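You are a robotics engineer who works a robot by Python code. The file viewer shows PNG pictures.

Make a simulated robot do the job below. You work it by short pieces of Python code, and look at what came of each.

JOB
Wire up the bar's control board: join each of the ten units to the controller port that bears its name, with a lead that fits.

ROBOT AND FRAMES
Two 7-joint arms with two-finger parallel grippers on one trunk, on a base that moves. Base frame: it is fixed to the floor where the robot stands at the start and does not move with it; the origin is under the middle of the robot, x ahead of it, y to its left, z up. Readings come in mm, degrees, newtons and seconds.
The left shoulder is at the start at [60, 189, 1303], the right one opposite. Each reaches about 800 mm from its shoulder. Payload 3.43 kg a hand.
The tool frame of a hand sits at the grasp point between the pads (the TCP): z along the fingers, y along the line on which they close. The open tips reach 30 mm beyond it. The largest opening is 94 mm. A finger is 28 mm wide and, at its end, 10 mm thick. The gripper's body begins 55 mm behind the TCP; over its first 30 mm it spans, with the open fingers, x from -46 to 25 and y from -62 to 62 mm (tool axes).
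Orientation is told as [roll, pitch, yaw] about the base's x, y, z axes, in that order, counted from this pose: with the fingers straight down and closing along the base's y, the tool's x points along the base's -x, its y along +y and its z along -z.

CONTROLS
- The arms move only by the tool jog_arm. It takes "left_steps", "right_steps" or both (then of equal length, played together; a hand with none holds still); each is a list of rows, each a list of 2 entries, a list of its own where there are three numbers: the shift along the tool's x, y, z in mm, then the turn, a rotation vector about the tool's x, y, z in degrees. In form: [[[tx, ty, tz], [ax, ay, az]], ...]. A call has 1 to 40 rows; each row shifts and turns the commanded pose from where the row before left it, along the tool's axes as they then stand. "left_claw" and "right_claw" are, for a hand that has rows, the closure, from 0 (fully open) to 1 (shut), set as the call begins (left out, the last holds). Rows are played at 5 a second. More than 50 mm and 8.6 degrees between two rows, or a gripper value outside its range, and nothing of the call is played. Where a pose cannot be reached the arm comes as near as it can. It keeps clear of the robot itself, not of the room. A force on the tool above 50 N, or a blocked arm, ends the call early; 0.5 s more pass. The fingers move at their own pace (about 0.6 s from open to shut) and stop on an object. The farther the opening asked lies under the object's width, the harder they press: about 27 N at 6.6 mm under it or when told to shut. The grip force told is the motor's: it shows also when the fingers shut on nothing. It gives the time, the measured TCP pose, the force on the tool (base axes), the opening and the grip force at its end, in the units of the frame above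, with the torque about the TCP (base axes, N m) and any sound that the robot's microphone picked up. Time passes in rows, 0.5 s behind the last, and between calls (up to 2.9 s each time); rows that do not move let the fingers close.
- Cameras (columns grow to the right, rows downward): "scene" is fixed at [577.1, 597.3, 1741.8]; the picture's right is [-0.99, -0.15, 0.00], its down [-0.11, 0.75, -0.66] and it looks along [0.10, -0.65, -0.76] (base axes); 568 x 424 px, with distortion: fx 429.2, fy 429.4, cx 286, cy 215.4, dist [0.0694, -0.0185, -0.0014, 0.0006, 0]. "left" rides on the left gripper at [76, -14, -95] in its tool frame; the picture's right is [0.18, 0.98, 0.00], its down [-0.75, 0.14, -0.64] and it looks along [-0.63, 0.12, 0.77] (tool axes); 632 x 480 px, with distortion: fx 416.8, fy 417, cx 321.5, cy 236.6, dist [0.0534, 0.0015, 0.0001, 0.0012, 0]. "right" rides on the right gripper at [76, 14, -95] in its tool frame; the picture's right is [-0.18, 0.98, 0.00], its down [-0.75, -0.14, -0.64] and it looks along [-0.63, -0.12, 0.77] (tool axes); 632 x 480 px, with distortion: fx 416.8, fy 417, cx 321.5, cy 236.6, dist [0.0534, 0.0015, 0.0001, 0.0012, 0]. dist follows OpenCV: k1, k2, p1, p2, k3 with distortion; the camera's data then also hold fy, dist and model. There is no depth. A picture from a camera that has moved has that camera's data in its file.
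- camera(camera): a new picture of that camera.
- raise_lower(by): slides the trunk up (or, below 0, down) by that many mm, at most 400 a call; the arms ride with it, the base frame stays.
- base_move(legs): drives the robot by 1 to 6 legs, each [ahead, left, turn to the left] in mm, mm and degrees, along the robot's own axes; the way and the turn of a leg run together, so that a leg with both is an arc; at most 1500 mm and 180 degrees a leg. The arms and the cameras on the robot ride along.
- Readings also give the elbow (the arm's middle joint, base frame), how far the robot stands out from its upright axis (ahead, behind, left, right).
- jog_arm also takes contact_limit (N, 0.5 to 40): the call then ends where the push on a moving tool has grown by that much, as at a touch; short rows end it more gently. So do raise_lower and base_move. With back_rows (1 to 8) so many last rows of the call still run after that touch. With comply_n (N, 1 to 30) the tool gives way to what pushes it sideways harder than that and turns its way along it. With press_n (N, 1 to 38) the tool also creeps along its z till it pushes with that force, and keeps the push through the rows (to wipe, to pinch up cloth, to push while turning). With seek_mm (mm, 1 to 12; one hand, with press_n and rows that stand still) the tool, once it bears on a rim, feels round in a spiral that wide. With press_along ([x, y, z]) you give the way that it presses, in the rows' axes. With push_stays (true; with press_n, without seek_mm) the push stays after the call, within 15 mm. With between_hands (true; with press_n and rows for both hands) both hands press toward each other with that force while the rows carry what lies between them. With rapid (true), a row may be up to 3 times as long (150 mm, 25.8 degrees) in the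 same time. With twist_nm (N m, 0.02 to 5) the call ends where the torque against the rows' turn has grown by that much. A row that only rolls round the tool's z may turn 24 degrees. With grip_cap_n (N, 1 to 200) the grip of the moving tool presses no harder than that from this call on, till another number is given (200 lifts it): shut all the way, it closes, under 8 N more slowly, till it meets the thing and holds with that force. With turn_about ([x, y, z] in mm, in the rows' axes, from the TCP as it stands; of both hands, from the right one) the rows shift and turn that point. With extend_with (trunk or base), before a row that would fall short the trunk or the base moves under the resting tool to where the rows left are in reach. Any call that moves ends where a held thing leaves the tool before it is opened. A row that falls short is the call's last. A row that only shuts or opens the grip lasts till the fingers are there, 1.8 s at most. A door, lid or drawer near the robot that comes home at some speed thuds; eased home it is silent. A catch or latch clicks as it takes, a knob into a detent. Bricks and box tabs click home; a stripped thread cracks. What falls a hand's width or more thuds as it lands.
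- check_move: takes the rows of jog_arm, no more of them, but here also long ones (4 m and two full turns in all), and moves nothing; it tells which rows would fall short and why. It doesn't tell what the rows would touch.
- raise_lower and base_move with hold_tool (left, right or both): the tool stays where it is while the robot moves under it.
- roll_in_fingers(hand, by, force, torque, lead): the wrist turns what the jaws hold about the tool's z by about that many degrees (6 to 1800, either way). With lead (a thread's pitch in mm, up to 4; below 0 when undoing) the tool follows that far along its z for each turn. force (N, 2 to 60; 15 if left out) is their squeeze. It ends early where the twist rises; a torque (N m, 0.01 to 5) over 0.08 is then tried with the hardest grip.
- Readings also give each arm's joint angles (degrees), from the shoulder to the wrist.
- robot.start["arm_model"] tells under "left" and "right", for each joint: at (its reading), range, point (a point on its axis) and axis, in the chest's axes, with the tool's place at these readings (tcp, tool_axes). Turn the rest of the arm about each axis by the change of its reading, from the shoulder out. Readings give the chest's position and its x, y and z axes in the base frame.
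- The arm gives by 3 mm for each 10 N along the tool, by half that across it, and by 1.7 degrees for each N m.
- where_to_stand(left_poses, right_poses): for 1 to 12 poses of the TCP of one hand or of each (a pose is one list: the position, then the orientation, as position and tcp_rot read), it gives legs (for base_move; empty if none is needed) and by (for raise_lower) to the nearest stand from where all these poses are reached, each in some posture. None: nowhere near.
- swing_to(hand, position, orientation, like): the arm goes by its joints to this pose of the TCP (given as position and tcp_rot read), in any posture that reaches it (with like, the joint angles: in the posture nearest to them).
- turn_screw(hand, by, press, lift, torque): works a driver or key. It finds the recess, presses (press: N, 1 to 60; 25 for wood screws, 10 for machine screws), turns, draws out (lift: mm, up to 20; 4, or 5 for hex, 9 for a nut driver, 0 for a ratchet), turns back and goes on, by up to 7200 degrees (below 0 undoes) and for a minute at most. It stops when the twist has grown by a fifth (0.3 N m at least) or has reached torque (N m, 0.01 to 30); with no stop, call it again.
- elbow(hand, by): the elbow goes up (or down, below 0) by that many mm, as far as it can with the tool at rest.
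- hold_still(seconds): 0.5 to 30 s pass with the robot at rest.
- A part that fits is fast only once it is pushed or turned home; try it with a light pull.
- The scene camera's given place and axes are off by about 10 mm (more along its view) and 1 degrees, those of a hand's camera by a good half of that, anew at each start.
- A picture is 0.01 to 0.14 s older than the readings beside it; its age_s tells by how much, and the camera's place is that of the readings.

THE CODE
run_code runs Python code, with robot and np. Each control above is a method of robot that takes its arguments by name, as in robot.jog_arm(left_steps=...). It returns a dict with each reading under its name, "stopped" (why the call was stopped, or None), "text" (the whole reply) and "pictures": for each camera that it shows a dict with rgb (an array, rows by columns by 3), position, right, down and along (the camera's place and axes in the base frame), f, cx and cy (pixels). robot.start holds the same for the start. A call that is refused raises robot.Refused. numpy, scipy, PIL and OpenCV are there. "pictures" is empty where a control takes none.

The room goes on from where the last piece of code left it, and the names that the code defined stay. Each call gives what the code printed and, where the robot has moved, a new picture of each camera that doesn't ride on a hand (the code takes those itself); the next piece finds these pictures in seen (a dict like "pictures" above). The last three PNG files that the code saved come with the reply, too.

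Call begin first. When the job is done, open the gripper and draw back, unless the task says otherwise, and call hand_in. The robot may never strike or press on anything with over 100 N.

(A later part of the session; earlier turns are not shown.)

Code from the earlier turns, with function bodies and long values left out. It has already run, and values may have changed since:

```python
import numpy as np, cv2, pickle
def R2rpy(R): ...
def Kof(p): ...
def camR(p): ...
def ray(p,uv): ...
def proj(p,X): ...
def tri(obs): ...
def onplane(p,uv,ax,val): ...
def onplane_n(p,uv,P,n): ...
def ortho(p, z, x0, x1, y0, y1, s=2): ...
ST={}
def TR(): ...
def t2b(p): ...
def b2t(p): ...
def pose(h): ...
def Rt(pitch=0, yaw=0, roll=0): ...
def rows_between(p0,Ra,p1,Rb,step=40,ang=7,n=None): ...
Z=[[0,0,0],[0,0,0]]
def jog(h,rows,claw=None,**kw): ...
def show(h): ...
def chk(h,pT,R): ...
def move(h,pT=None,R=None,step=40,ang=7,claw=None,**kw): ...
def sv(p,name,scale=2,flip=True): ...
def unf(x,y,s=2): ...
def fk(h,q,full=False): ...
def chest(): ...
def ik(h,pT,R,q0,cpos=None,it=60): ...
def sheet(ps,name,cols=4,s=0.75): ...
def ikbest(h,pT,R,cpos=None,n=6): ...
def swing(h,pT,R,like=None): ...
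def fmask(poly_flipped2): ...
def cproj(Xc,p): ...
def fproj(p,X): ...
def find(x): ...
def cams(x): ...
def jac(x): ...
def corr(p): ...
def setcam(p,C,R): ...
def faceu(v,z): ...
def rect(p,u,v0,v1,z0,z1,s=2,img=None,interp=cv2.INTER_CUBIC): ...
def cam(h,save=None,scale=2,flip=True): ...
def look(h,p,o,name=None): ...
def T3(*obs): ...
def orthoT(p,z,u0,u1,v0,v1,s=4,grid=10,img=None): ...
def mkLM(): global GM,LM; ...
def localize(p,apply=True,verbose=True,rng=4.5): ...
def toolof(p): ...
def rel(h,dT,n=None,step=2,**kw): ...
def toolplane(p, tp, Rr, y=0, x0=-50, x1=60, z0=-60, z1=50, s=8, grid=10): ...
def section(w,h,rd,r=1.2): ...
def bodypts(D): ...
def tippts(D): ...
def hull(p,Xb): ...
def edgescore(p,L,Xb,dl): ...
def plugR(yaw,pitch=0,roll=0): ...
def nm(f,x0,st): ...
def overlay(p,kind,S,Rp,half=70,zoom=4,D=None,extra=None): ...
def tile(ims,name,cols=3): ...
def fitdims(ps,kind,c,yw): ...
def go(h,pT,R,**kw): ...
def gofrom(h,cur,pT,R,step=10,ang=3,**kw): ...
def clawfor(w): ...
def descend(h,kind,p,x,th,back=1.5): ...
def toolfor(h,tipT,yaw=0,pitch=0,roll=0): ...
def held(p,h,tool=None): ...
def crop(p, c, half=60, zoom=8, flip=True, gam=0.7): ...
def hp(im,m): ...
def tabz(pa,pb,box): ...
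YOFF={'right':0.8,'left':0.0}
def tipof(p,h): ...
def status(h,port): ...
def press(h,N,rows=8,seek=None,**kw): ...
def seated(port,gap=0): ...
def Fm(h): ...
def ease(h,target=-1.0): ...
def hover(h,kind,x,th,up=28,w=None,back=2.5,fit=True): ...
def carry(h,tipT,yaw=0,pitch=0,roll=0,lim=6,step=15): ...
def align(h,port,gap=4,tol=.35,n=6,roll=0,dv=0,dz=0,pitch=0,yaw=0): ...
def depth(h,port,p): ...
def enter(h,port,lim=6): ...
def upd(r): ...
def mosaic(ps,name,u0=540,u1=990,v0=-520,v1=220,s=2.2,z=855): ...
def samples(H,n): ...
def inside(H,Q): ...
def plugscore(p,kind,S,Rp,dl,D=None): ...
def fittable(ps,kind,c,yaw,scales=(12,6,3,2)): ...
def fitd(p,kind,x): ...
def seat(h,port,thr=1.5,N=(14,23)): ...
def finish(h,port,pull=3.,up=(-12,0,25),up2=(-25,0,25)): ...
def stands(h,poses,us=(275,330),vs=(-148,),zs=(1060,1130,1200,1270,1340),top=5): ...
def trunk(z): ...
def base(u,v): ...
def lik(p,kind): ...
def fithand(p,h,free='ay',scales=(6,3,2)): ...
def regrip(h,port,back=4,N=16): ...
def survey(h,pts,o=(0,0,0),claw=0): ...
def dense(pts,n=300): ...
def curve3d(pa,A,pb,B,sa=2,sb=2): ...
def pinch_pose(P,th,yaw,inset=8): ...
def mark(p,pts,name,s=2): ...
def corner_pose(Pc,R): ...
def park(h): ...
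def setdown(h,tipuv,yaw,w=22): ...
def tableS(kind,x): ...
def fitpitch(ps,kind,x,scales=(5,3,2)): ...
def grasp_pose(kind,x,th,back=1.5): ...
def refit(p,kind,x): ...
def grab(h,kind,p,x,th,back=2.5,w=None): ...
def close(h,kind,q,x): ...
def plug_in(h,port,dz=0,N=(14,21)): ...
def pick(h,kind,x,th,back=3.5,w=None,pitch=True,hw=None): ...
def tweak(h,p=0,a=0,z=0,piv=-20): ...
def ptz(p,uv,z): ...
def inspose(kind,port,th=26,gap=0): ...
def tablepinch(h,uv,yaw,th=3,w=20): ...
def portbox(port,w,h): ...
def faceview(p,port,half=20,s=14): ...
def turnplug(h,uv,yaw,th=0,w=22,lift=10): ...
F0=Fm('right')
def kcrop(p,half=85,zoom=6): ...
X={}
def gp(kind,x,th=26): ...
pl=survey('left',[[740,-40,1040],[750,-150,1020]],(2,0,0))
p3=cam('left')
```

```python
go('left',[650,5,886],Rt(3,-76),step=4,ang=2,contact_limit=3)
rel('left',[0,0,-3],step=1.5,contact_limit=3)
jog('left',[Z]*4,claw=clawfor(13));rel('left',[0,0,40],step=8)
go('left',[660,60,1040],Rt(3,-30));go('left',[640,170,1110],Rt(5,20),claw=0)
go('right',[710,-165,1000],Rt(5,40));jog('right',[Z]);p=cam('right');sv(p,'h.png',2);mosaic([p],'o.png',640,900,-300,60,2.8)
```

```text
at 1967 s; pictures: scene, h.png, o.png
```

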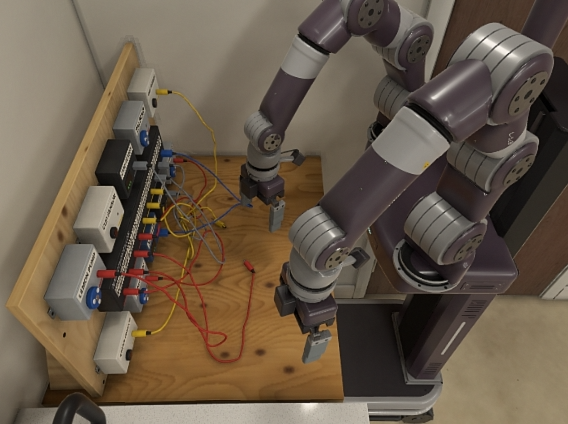

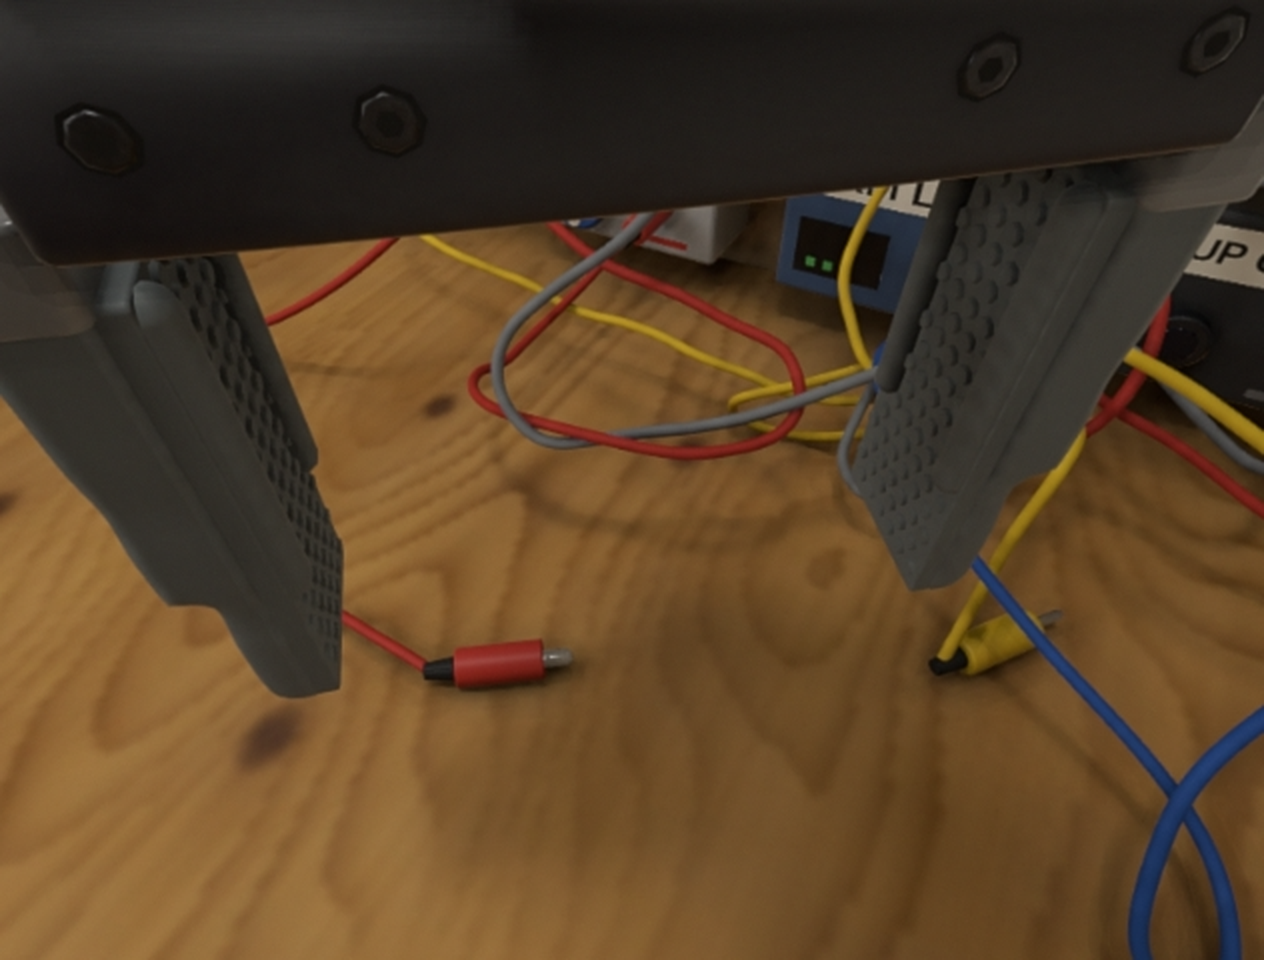

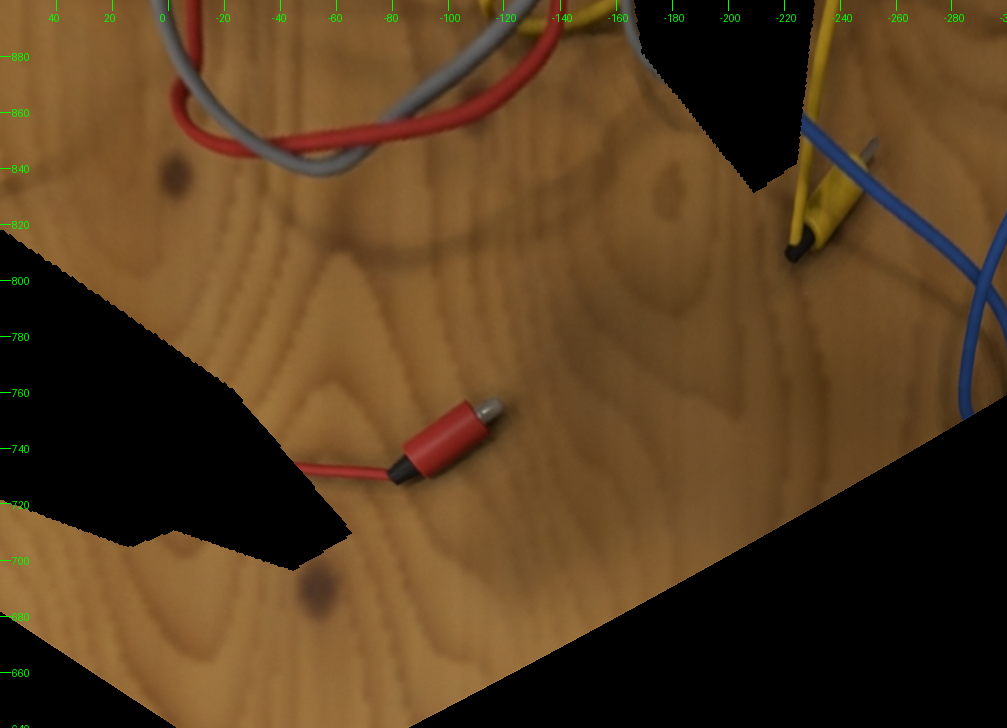

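```python
X['R3a'],s=fittable([p],'red',(743,-99),-55);print(X['R3a'],s)
go('right',[745,-265,990],Rt(6,25));jog('right',[Z]);pa=cam('right');localize(pa);sv(pa,'a.png',2)
go('right',[750,-190,985],Rt(6,-25));jog('right',[Z]);pb=cam('right');localize(pb);sv(pb,'b.png',2)
X['Y'],s=fittable([pa,pb],'yel',(828,-237),-35);print(X['Y'],s,fitpitch([pa,pb],'yel',np.r_[X['Y'],1]))
```

```text
[742.18 -99.91 -54.59] 0.8312271237373352
loc n 4 d [ 0.97  0.13  1.09 -0.09  0.01 -0.01] res 0.09
loc: too few 0
[ 828.29 -236.86  -36.33] 0.3630104782959074 (array([ 828.31, -236.92,  -36.56,   -0.06]), 0.36)
at 1971 s; pictures: scene, a.png, b.png
```

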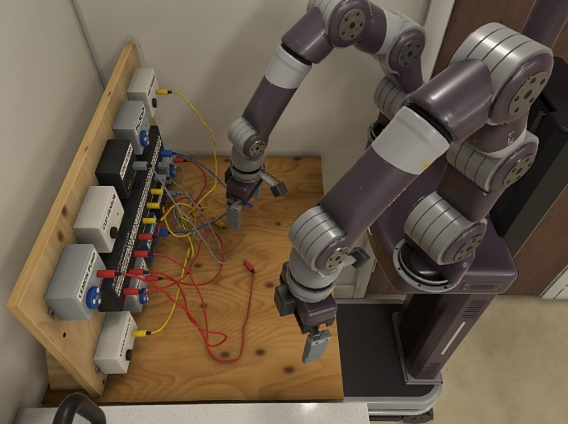

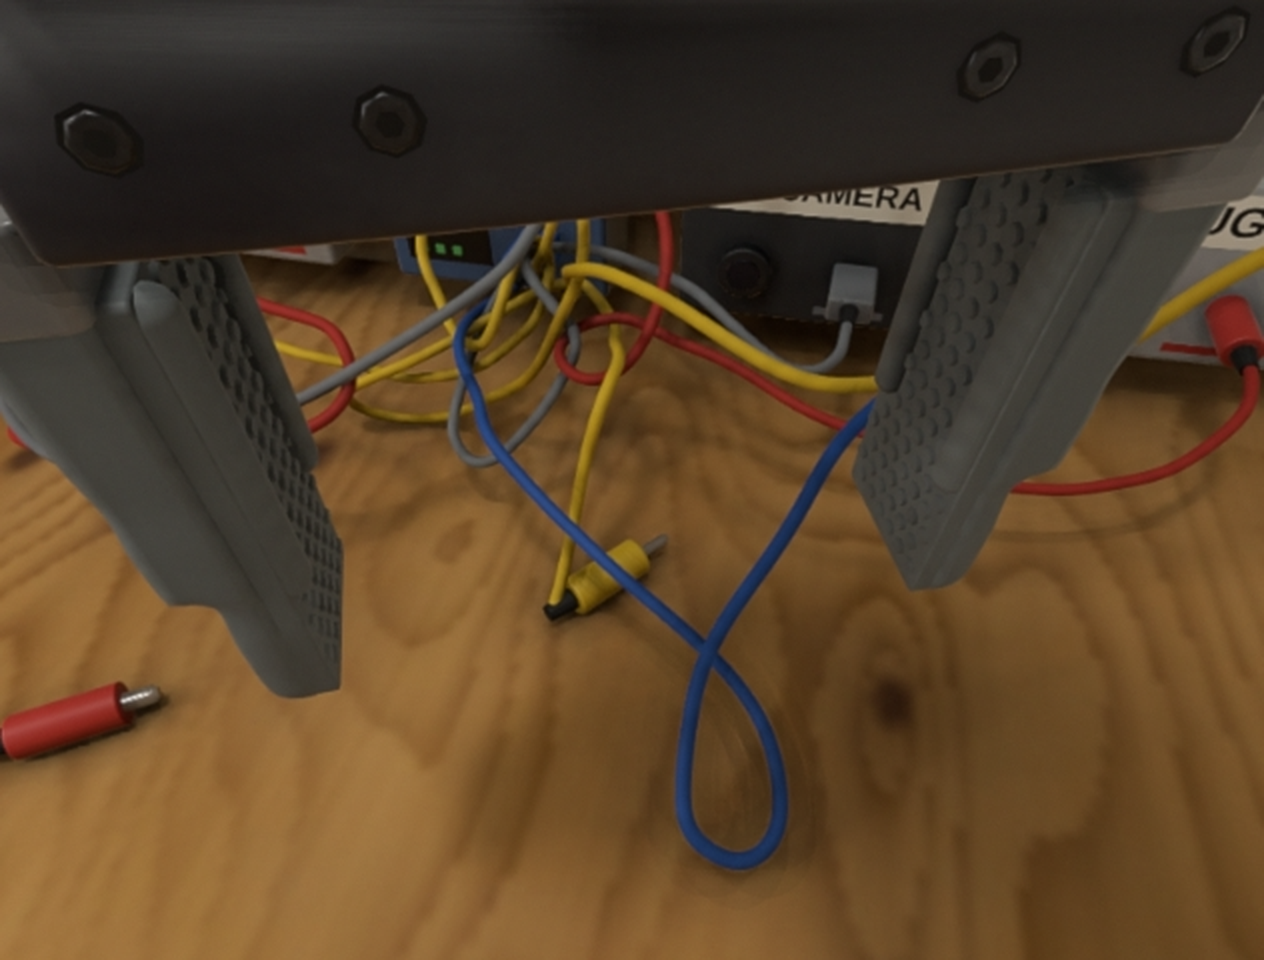

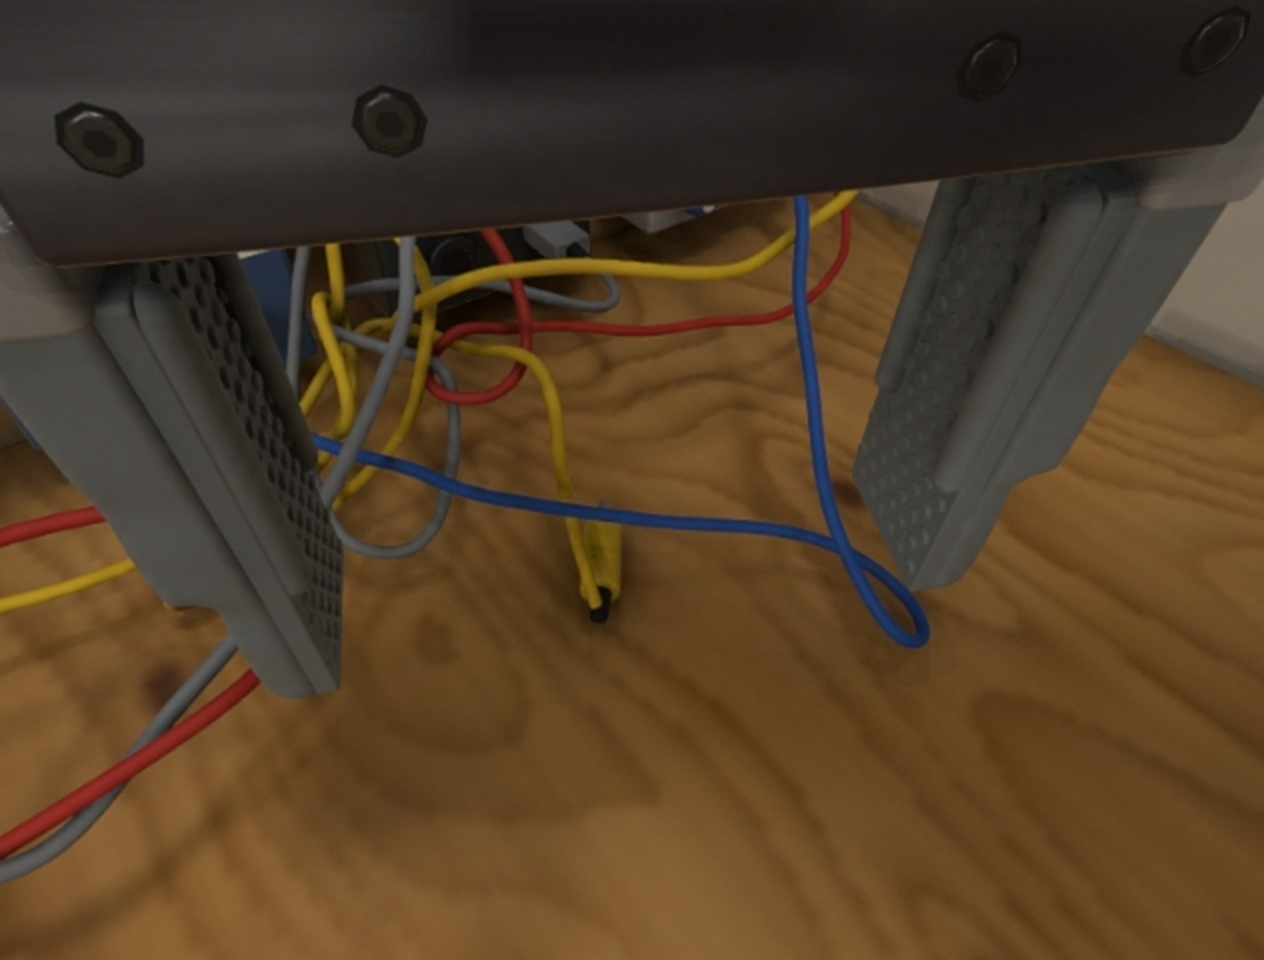

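```python
print('yellow');curve3d(pa,[(555,604),(562,570),(575,510),(585,455),(602,400),(618,355),(610,315),(590,288)],pb,[(595,606),(585,570),(572,520),(560,460),(555,405),(540,368),(515,352),(470,345),(420,330),(380,322)])
print('blue');curve3d(pa,[(460,345),(480,415),(505,460),(550,513),(600,557),(650,600),(700,645),(750,700),(780,790),(745,862)],pb,[(315,440),(380,460),(450,485),(520,503),(600,515),(700,524),(790,532),(850,552),(900,590),(922,630),(912,642)])
print('red loop');print(T3((pa,(595,380)),(pb,(470,400))),T3((pa,(600,317)),(pb,(470,328))))
```

```text
yellow
(555, 604) [([814.0, -224.0, 857.0], np.float64(-1.1))]
(562, 570) [([820.0, -225.0, 866.0], np.float64(0.2))]
(575, 510) [([830.0, -227.0, 883.0], np.float64(0.3))]
(585, 455) [([838.0, -229.0, 901.0], np.float64(0.1))]
(602, 400) [([845.0, -233.0, 917.0], np.float64(0.2))]
(618, 355) [([864.0, -234.0, 921.0], np.float64(0.2))]
(610, 315) [([896.0, -223.0, 913.0], np.float64(0.2))]
(590, 288) [([906.0, -213.0, 917.0], np.float64(0.1))]
blue
(460, 345) [([876.0, -175.0, 907.0], np.float64(-0.2))]
(480, 415) [([844.0, -194.0, 906.0], np.float64(-0.3))]
(505, 460) [([829.0, -207.0, 903.0], np.float64(-0.2))]
(550, 513) [([815.0, -225.0, 897.0], np.float64(-0.2))]
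(600, 557) [([808.0, -242.0, 890.0], np.float64(-0.1))]
(650, 600) [([800.0, -258.0, 884.0], np.float64(-0.2))]
(700, 645) [([791.0, -274.0, 880.0], np.float64(-0.0))]
(750, 700) [([783.0, -290.0, 872.0], np.float64(-0.2))]
(780, 790) [([763.0, -301.0, 863.0], np.float64(-0.3))]
(745, 862) [([747.0, -294.0, 855.0], np.float64(-0.4))]
red loop
(array([ 878.9 , -221.73,  898.58]), np.float64(0.6)) (array([ 876.86, -225.02,  925.71]), np.float64(0.8))
at 1971 s; pictures: none, as the robot has not moved
```

```python
go('right',[690,-300,1050],Rt(5,10));go('right',[690,-390,1040],Rt(10,35))
P=np.array([841,-230,907.]);g,R=pinch_pose(P,20,-12,inset=4);g=g+b2t(R@[0,-YOFF['left'],0])
go('left',[720,-60,1050],Rt(10,-10),claw=clawfor(15));go('left',g+[-30,3,80],R);go('left',g+[-10,2,28],R,step=10,contact_limit=3);jog('left',[Z])
p=cam('left');localize(p);mark(p,[P,[845,-233,917],[830,-227,883]],'a.png',2);pr=cam('right');sv(pr,'b.png',2);print(b2t(toolof(p)[0]),g)
```

```text
loc n 25 d [ 0.31 -0.28 -0.51  0.02  0.01  0.01] res 0.03
[ 819.67 -228.79  959.33] [ 831.74 -230.79  931.43]
at 1981 s; pictures: scene, a.png, b.png
```

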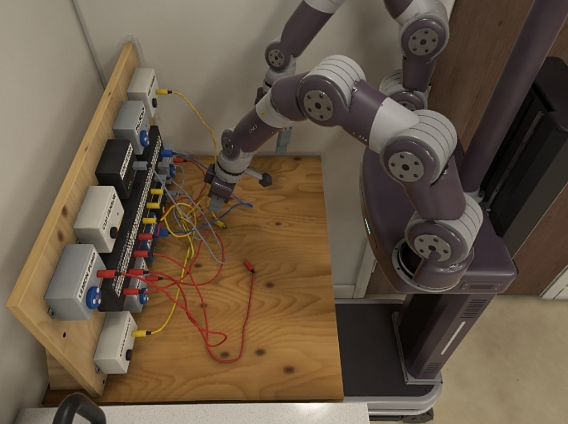

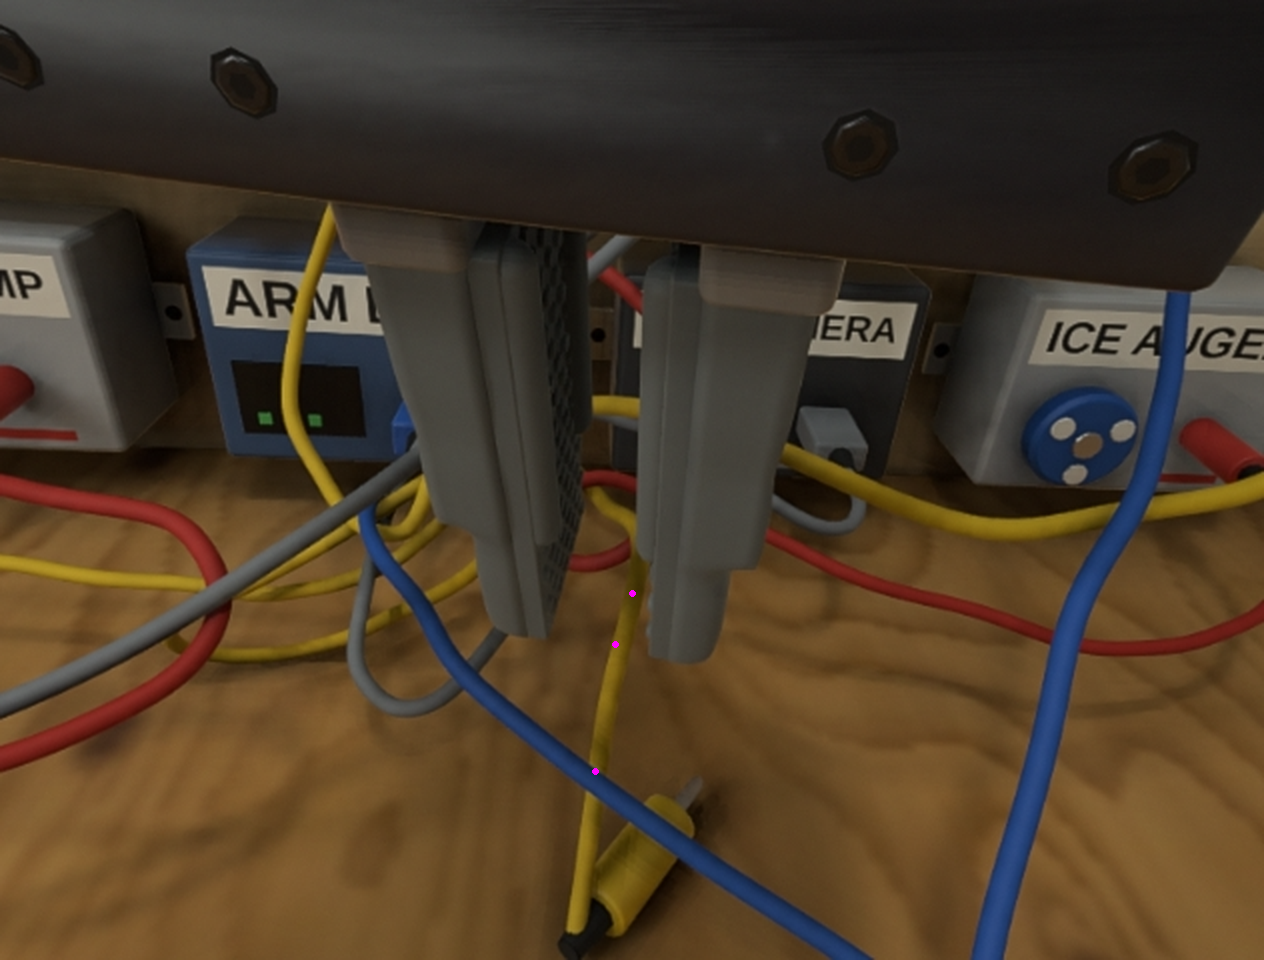

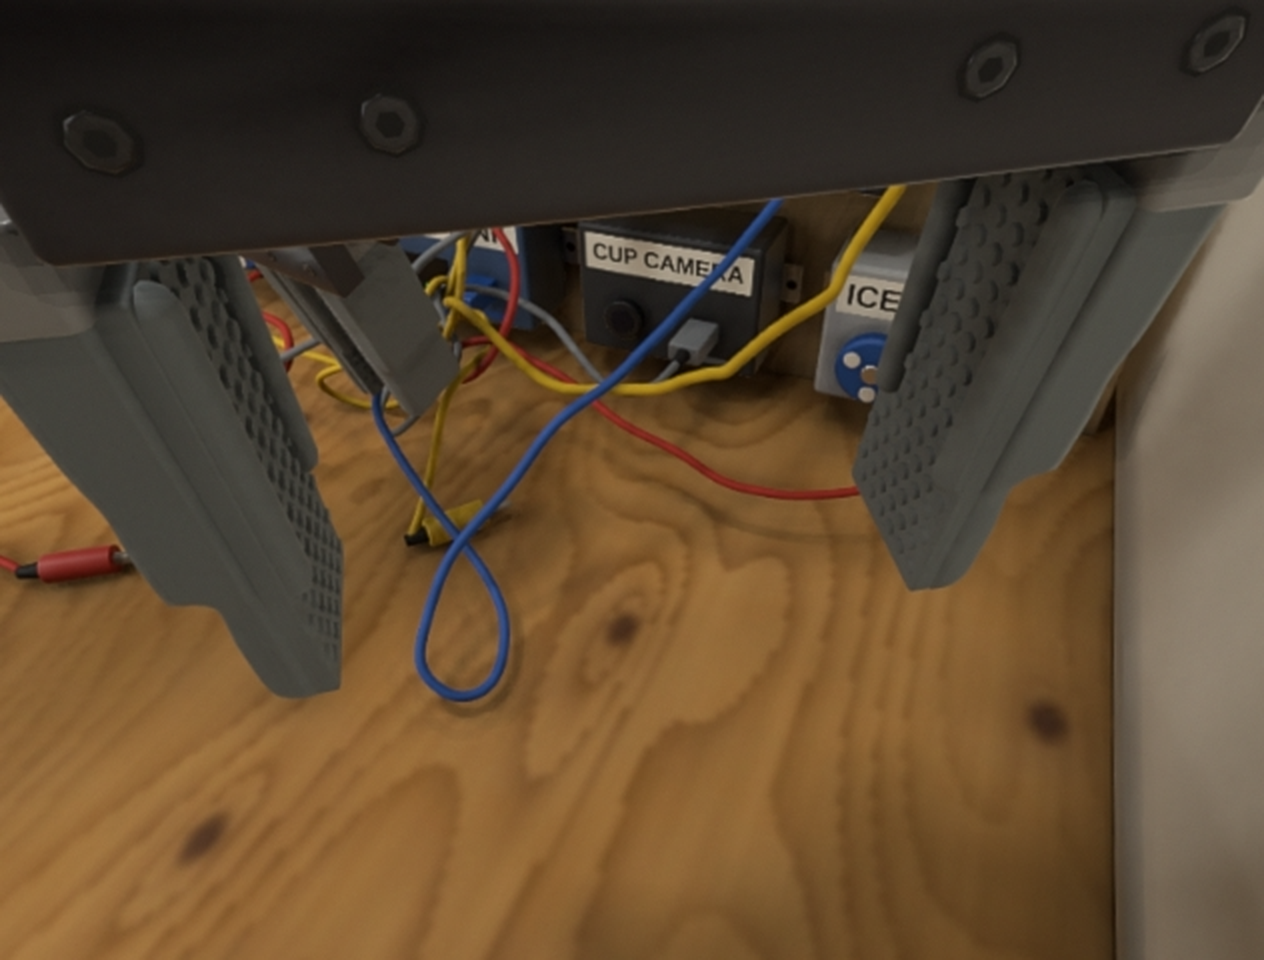

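```python
r=jog('left',rows_between(*toolof(p),t2b(g+[-1,-1,0]),R,3,2)+[Z],contact_limit=2.5);print(r['stopped'])
q=cam('left');localize(q,verbose=False);print(b2t(toolof(q)[0]),g);sv(q,'a.png',1.5)
jog('left',[Z]*4,claw=1);print('w',ST['left_width']);q=cam('left');sv(q,'h.png',1.5);pr=cam('right');crop(pr,(225,210),half=90,zoom=5).save('b.png')
```

```text
None
[ 831.49 -231.54  931.54] [ 831.74 -230.79  931.43]
w 2.9
at 1985 s; pictures: scene, a.png, h.png, b.png
```

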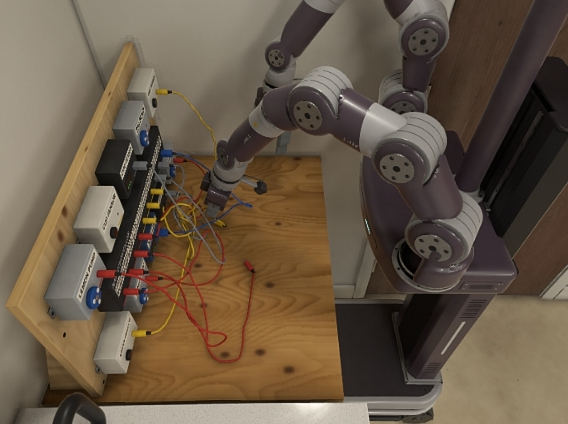

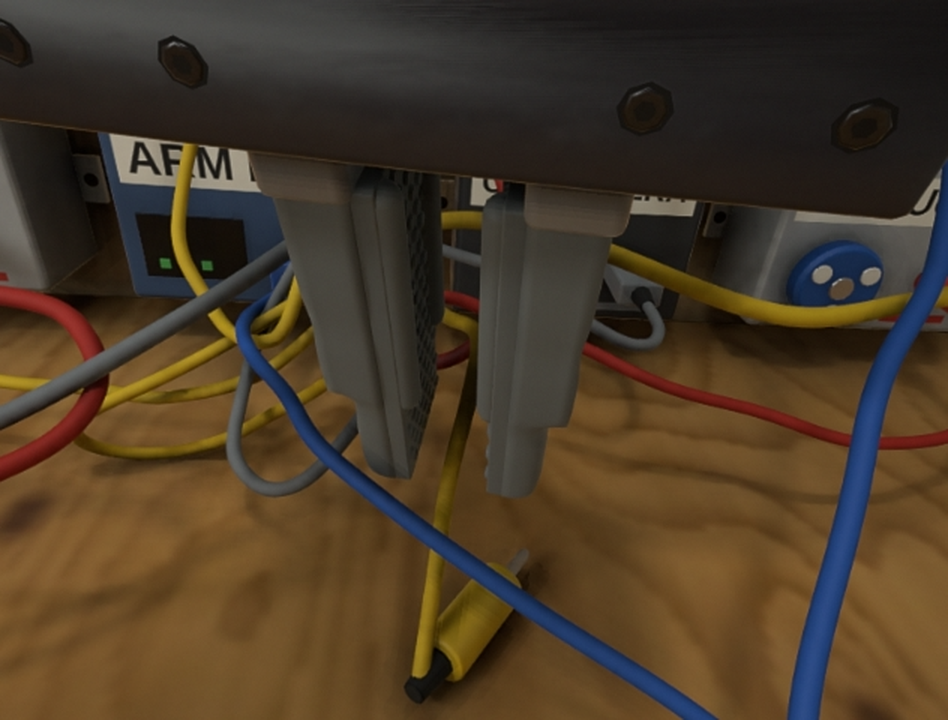

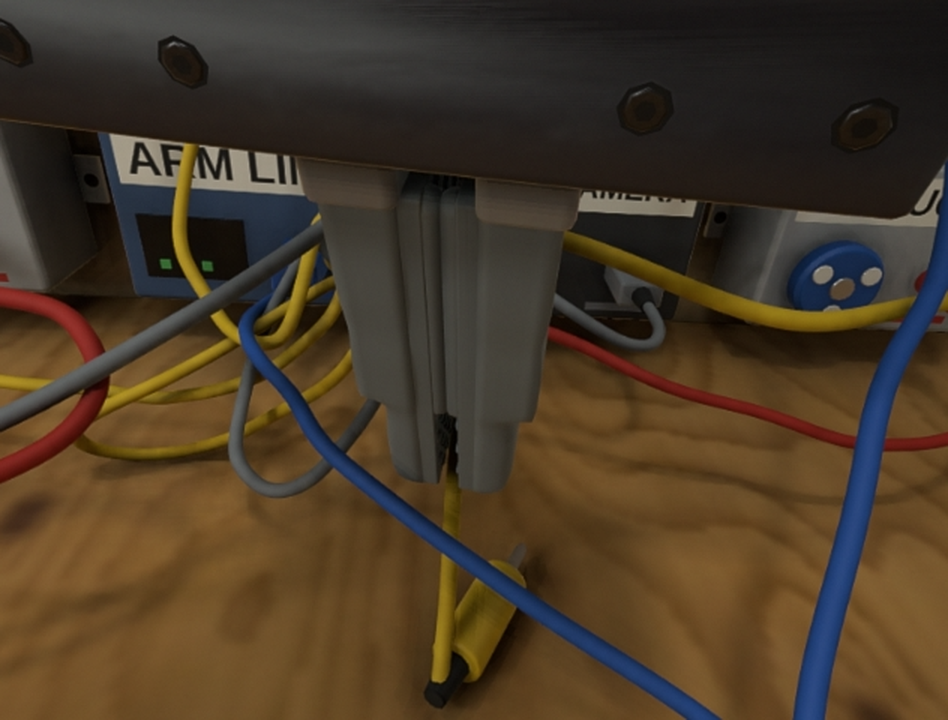

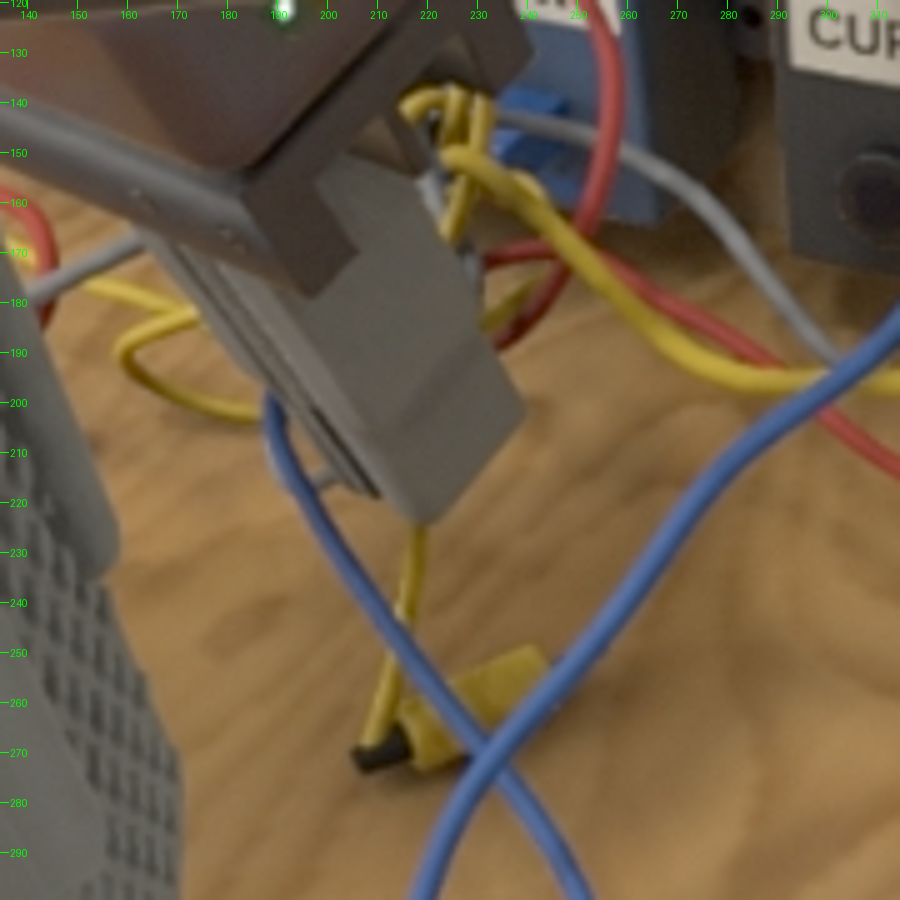

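```python
def pinchat(h,P,th,yaw,lim=3,step=5,inset=4):
    g,R=pinch_pose(P,th,yaw,inset);t=chk(h,g,R)
    if 'every row' not in t: raise RuntimeError(t)
    r=jog(h,rows_between(*pose(h),t2b(g),R,step,3)[:40],contact_limit=lim);F=Fm(h)-F0
    pp=b2t(pose(h)[0]+pose(h)[1]@[0,0,30-inset]);print(' at',pp.round(),'F',F,round(float(np.linalg.norm(F)),2),'w',ST[h+'_width']);return not r['stopped']
def knot(name='b.png',c=(235,160),half=110,zoom=4):
    pr=cam('right');crop(pr,c,half=half,zoom=zoom).save(name);return pr
F0=Fm('left')
pinchat('left',[838,-232,945],8,-12);q=cam('left');sv(q,'a.png',1.5)
pinchat('left',[825,-230,985],5,-12);q=cam('left');sv(q,'h.png',1.5);knot()
```

```text
at [ 839. -232.  947.] F [-0.15  0.06 -0.8 ] 0.82 w 2.9
 at [ 823. -231.  983.] F [-0.1   0.08 -0.66] 0.67 w 2.9
at 1991 s; pictures: scene, a.png, h.png, b.png
```

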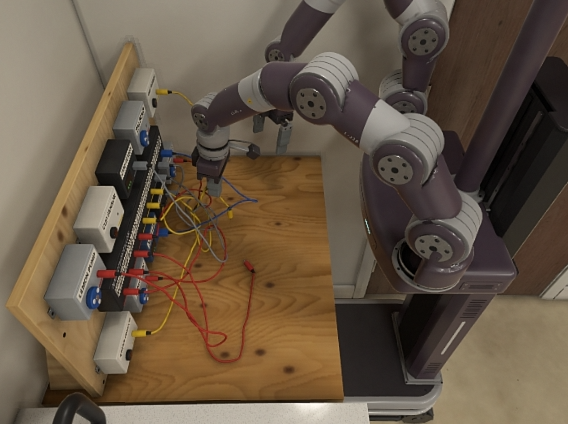

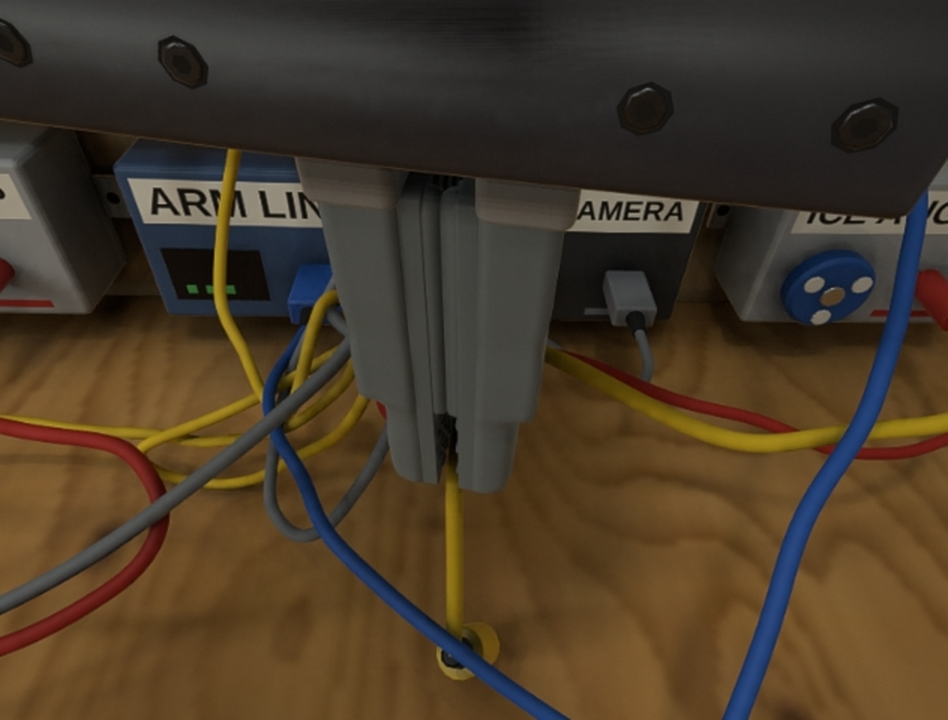

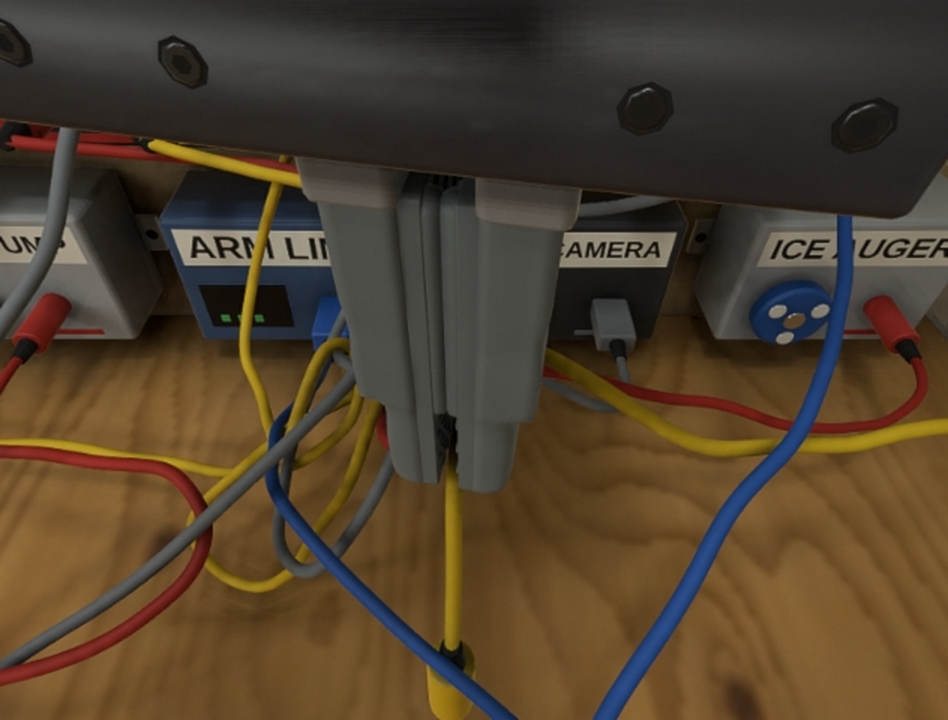

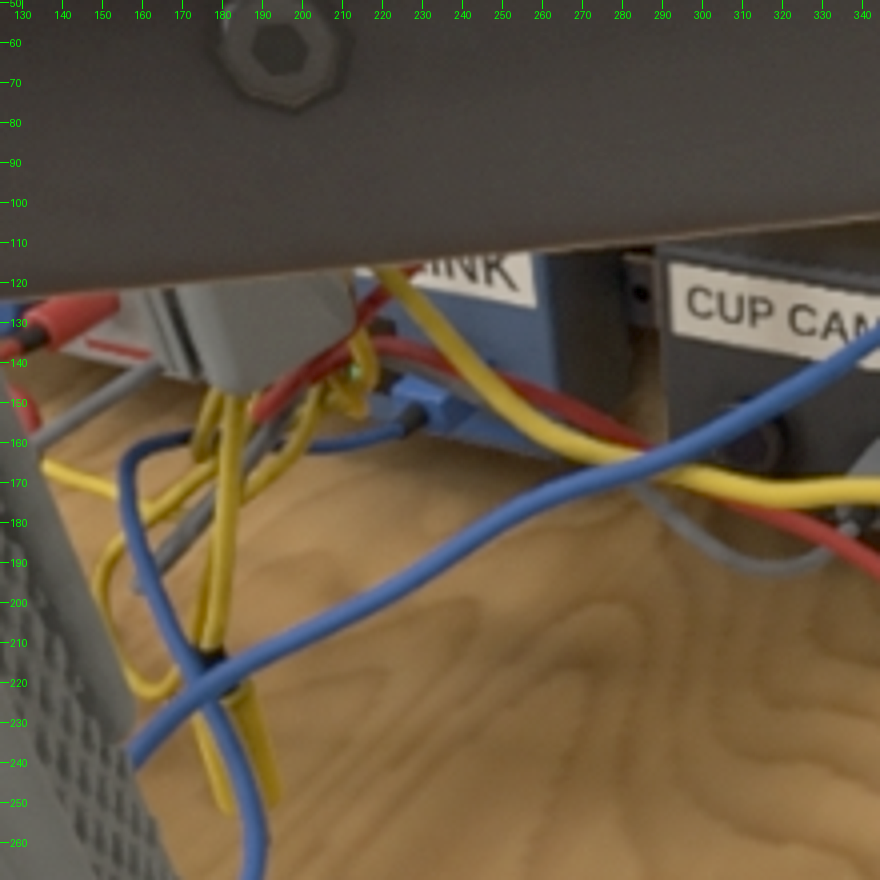

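```python
pinchat('left',[838,-250,982],3,-12);q=cam('left');sv(q,'h.png',1.5)
go('right',[690,-390,1050],Rt(24,40));jog('right',[Z]);pr=cam('right');sv(pr,'b.png',2)
```

```text
at [ 839. -250.  984.] F [-0.61 -0.06 -0.75] 0.97 w 2.9
at 1997 s; pictures: scene, h.png, b.png
```

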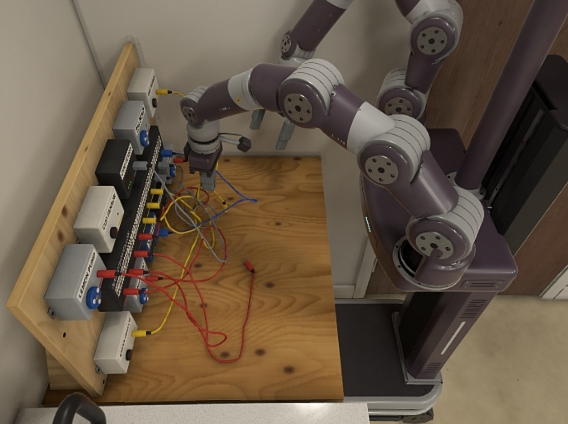

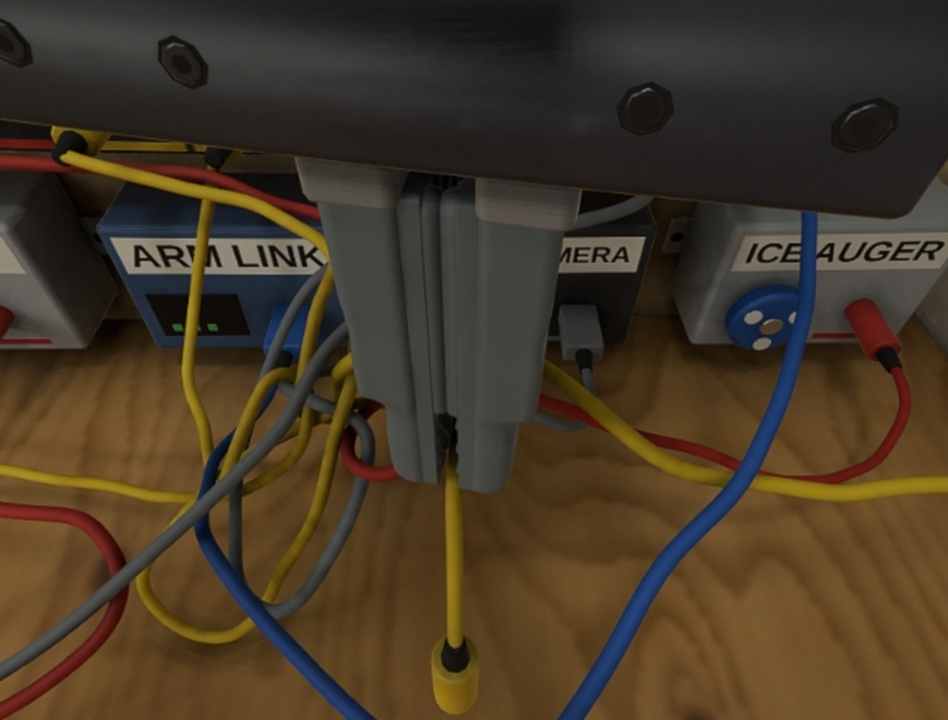

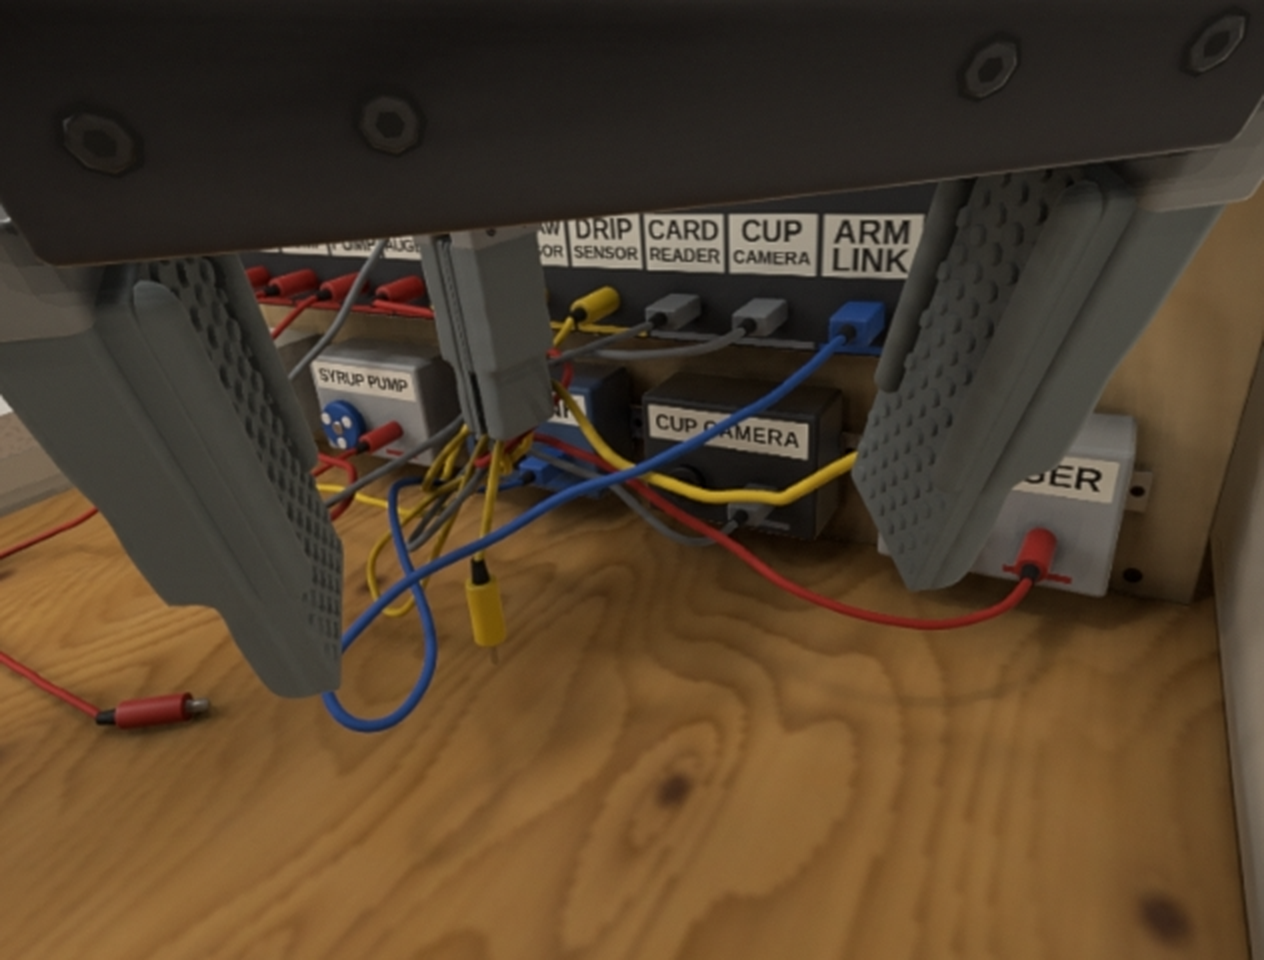

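```python
for P_,th in(([836,-245,1010],8),([834,-235,1035],12),([830,-225,1060],16)):
    if not pinchat('left',P_,th,-12,lim=2.5): break
q=cam('left');sv(q,'h.png',1.5);pr=cam('right');sv(pr,'b.png',2)
```

```text
at [ 837. -245. 1010.] F [ 0.12  0.3  -1.3 ] 1.34 w 2.9
 at [ 833. -236. 1035.] F [-0.6  -0.11 -1.32] 1.46 w 2.9
 at [ 830. -225. 1062.] F [-0.13  0.33 -2.48] 2.51 w 2.9
at 2004 s; pictures: scene, h.png, b.png
```

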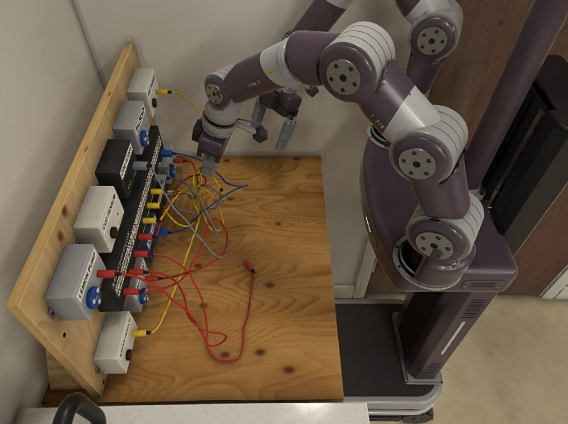

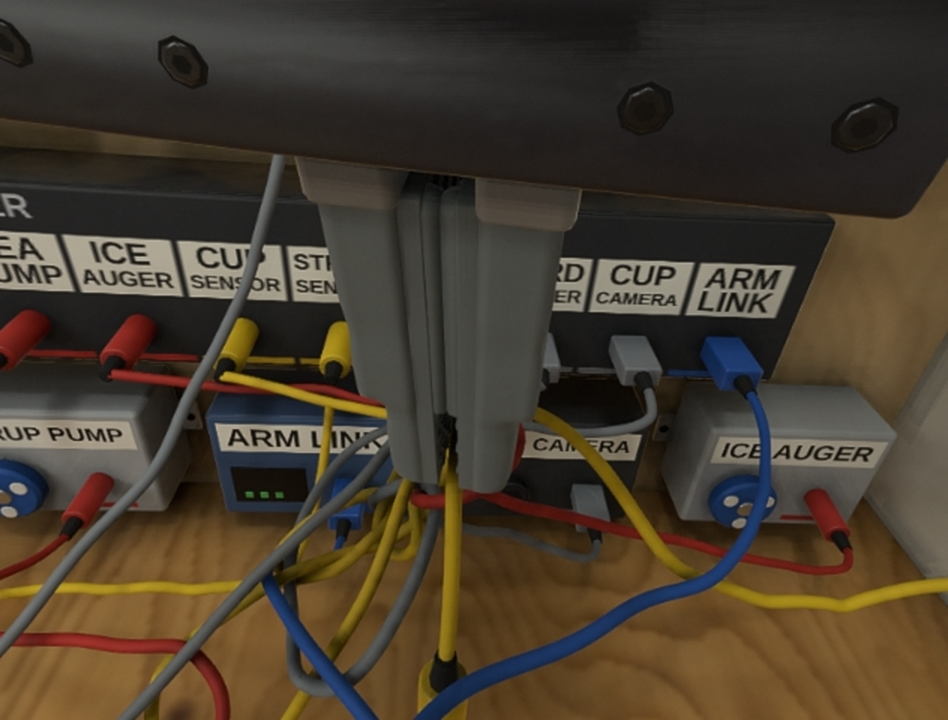

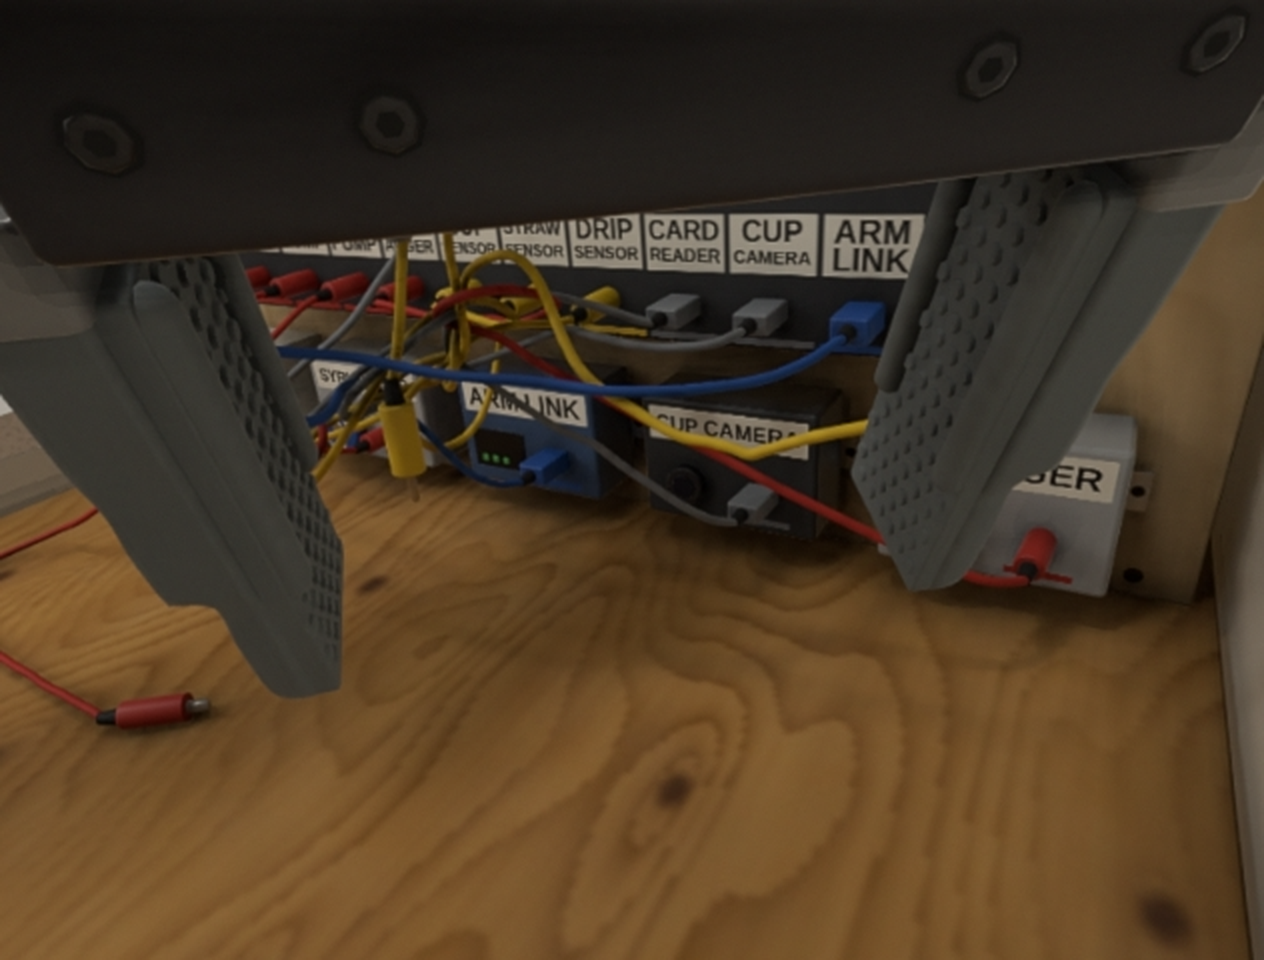

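```python
go('right',[725,-375,1075],Rt(32,45),step=15,contact_limit=3);jog('right',[Z]);pa=cam('right');localize(pa);sv(pa,'a.png',2)
K=np.array([860,-215,985.]);kcrop(pa,half=80,zoom=6).save('b.png')
```

```text
loc n 47 d [ 1.32 -0.67 -0.04 -0.08 -0.06  0.16] res 0.04
at 2006 s; pictures: scene, a.png, b.png
```

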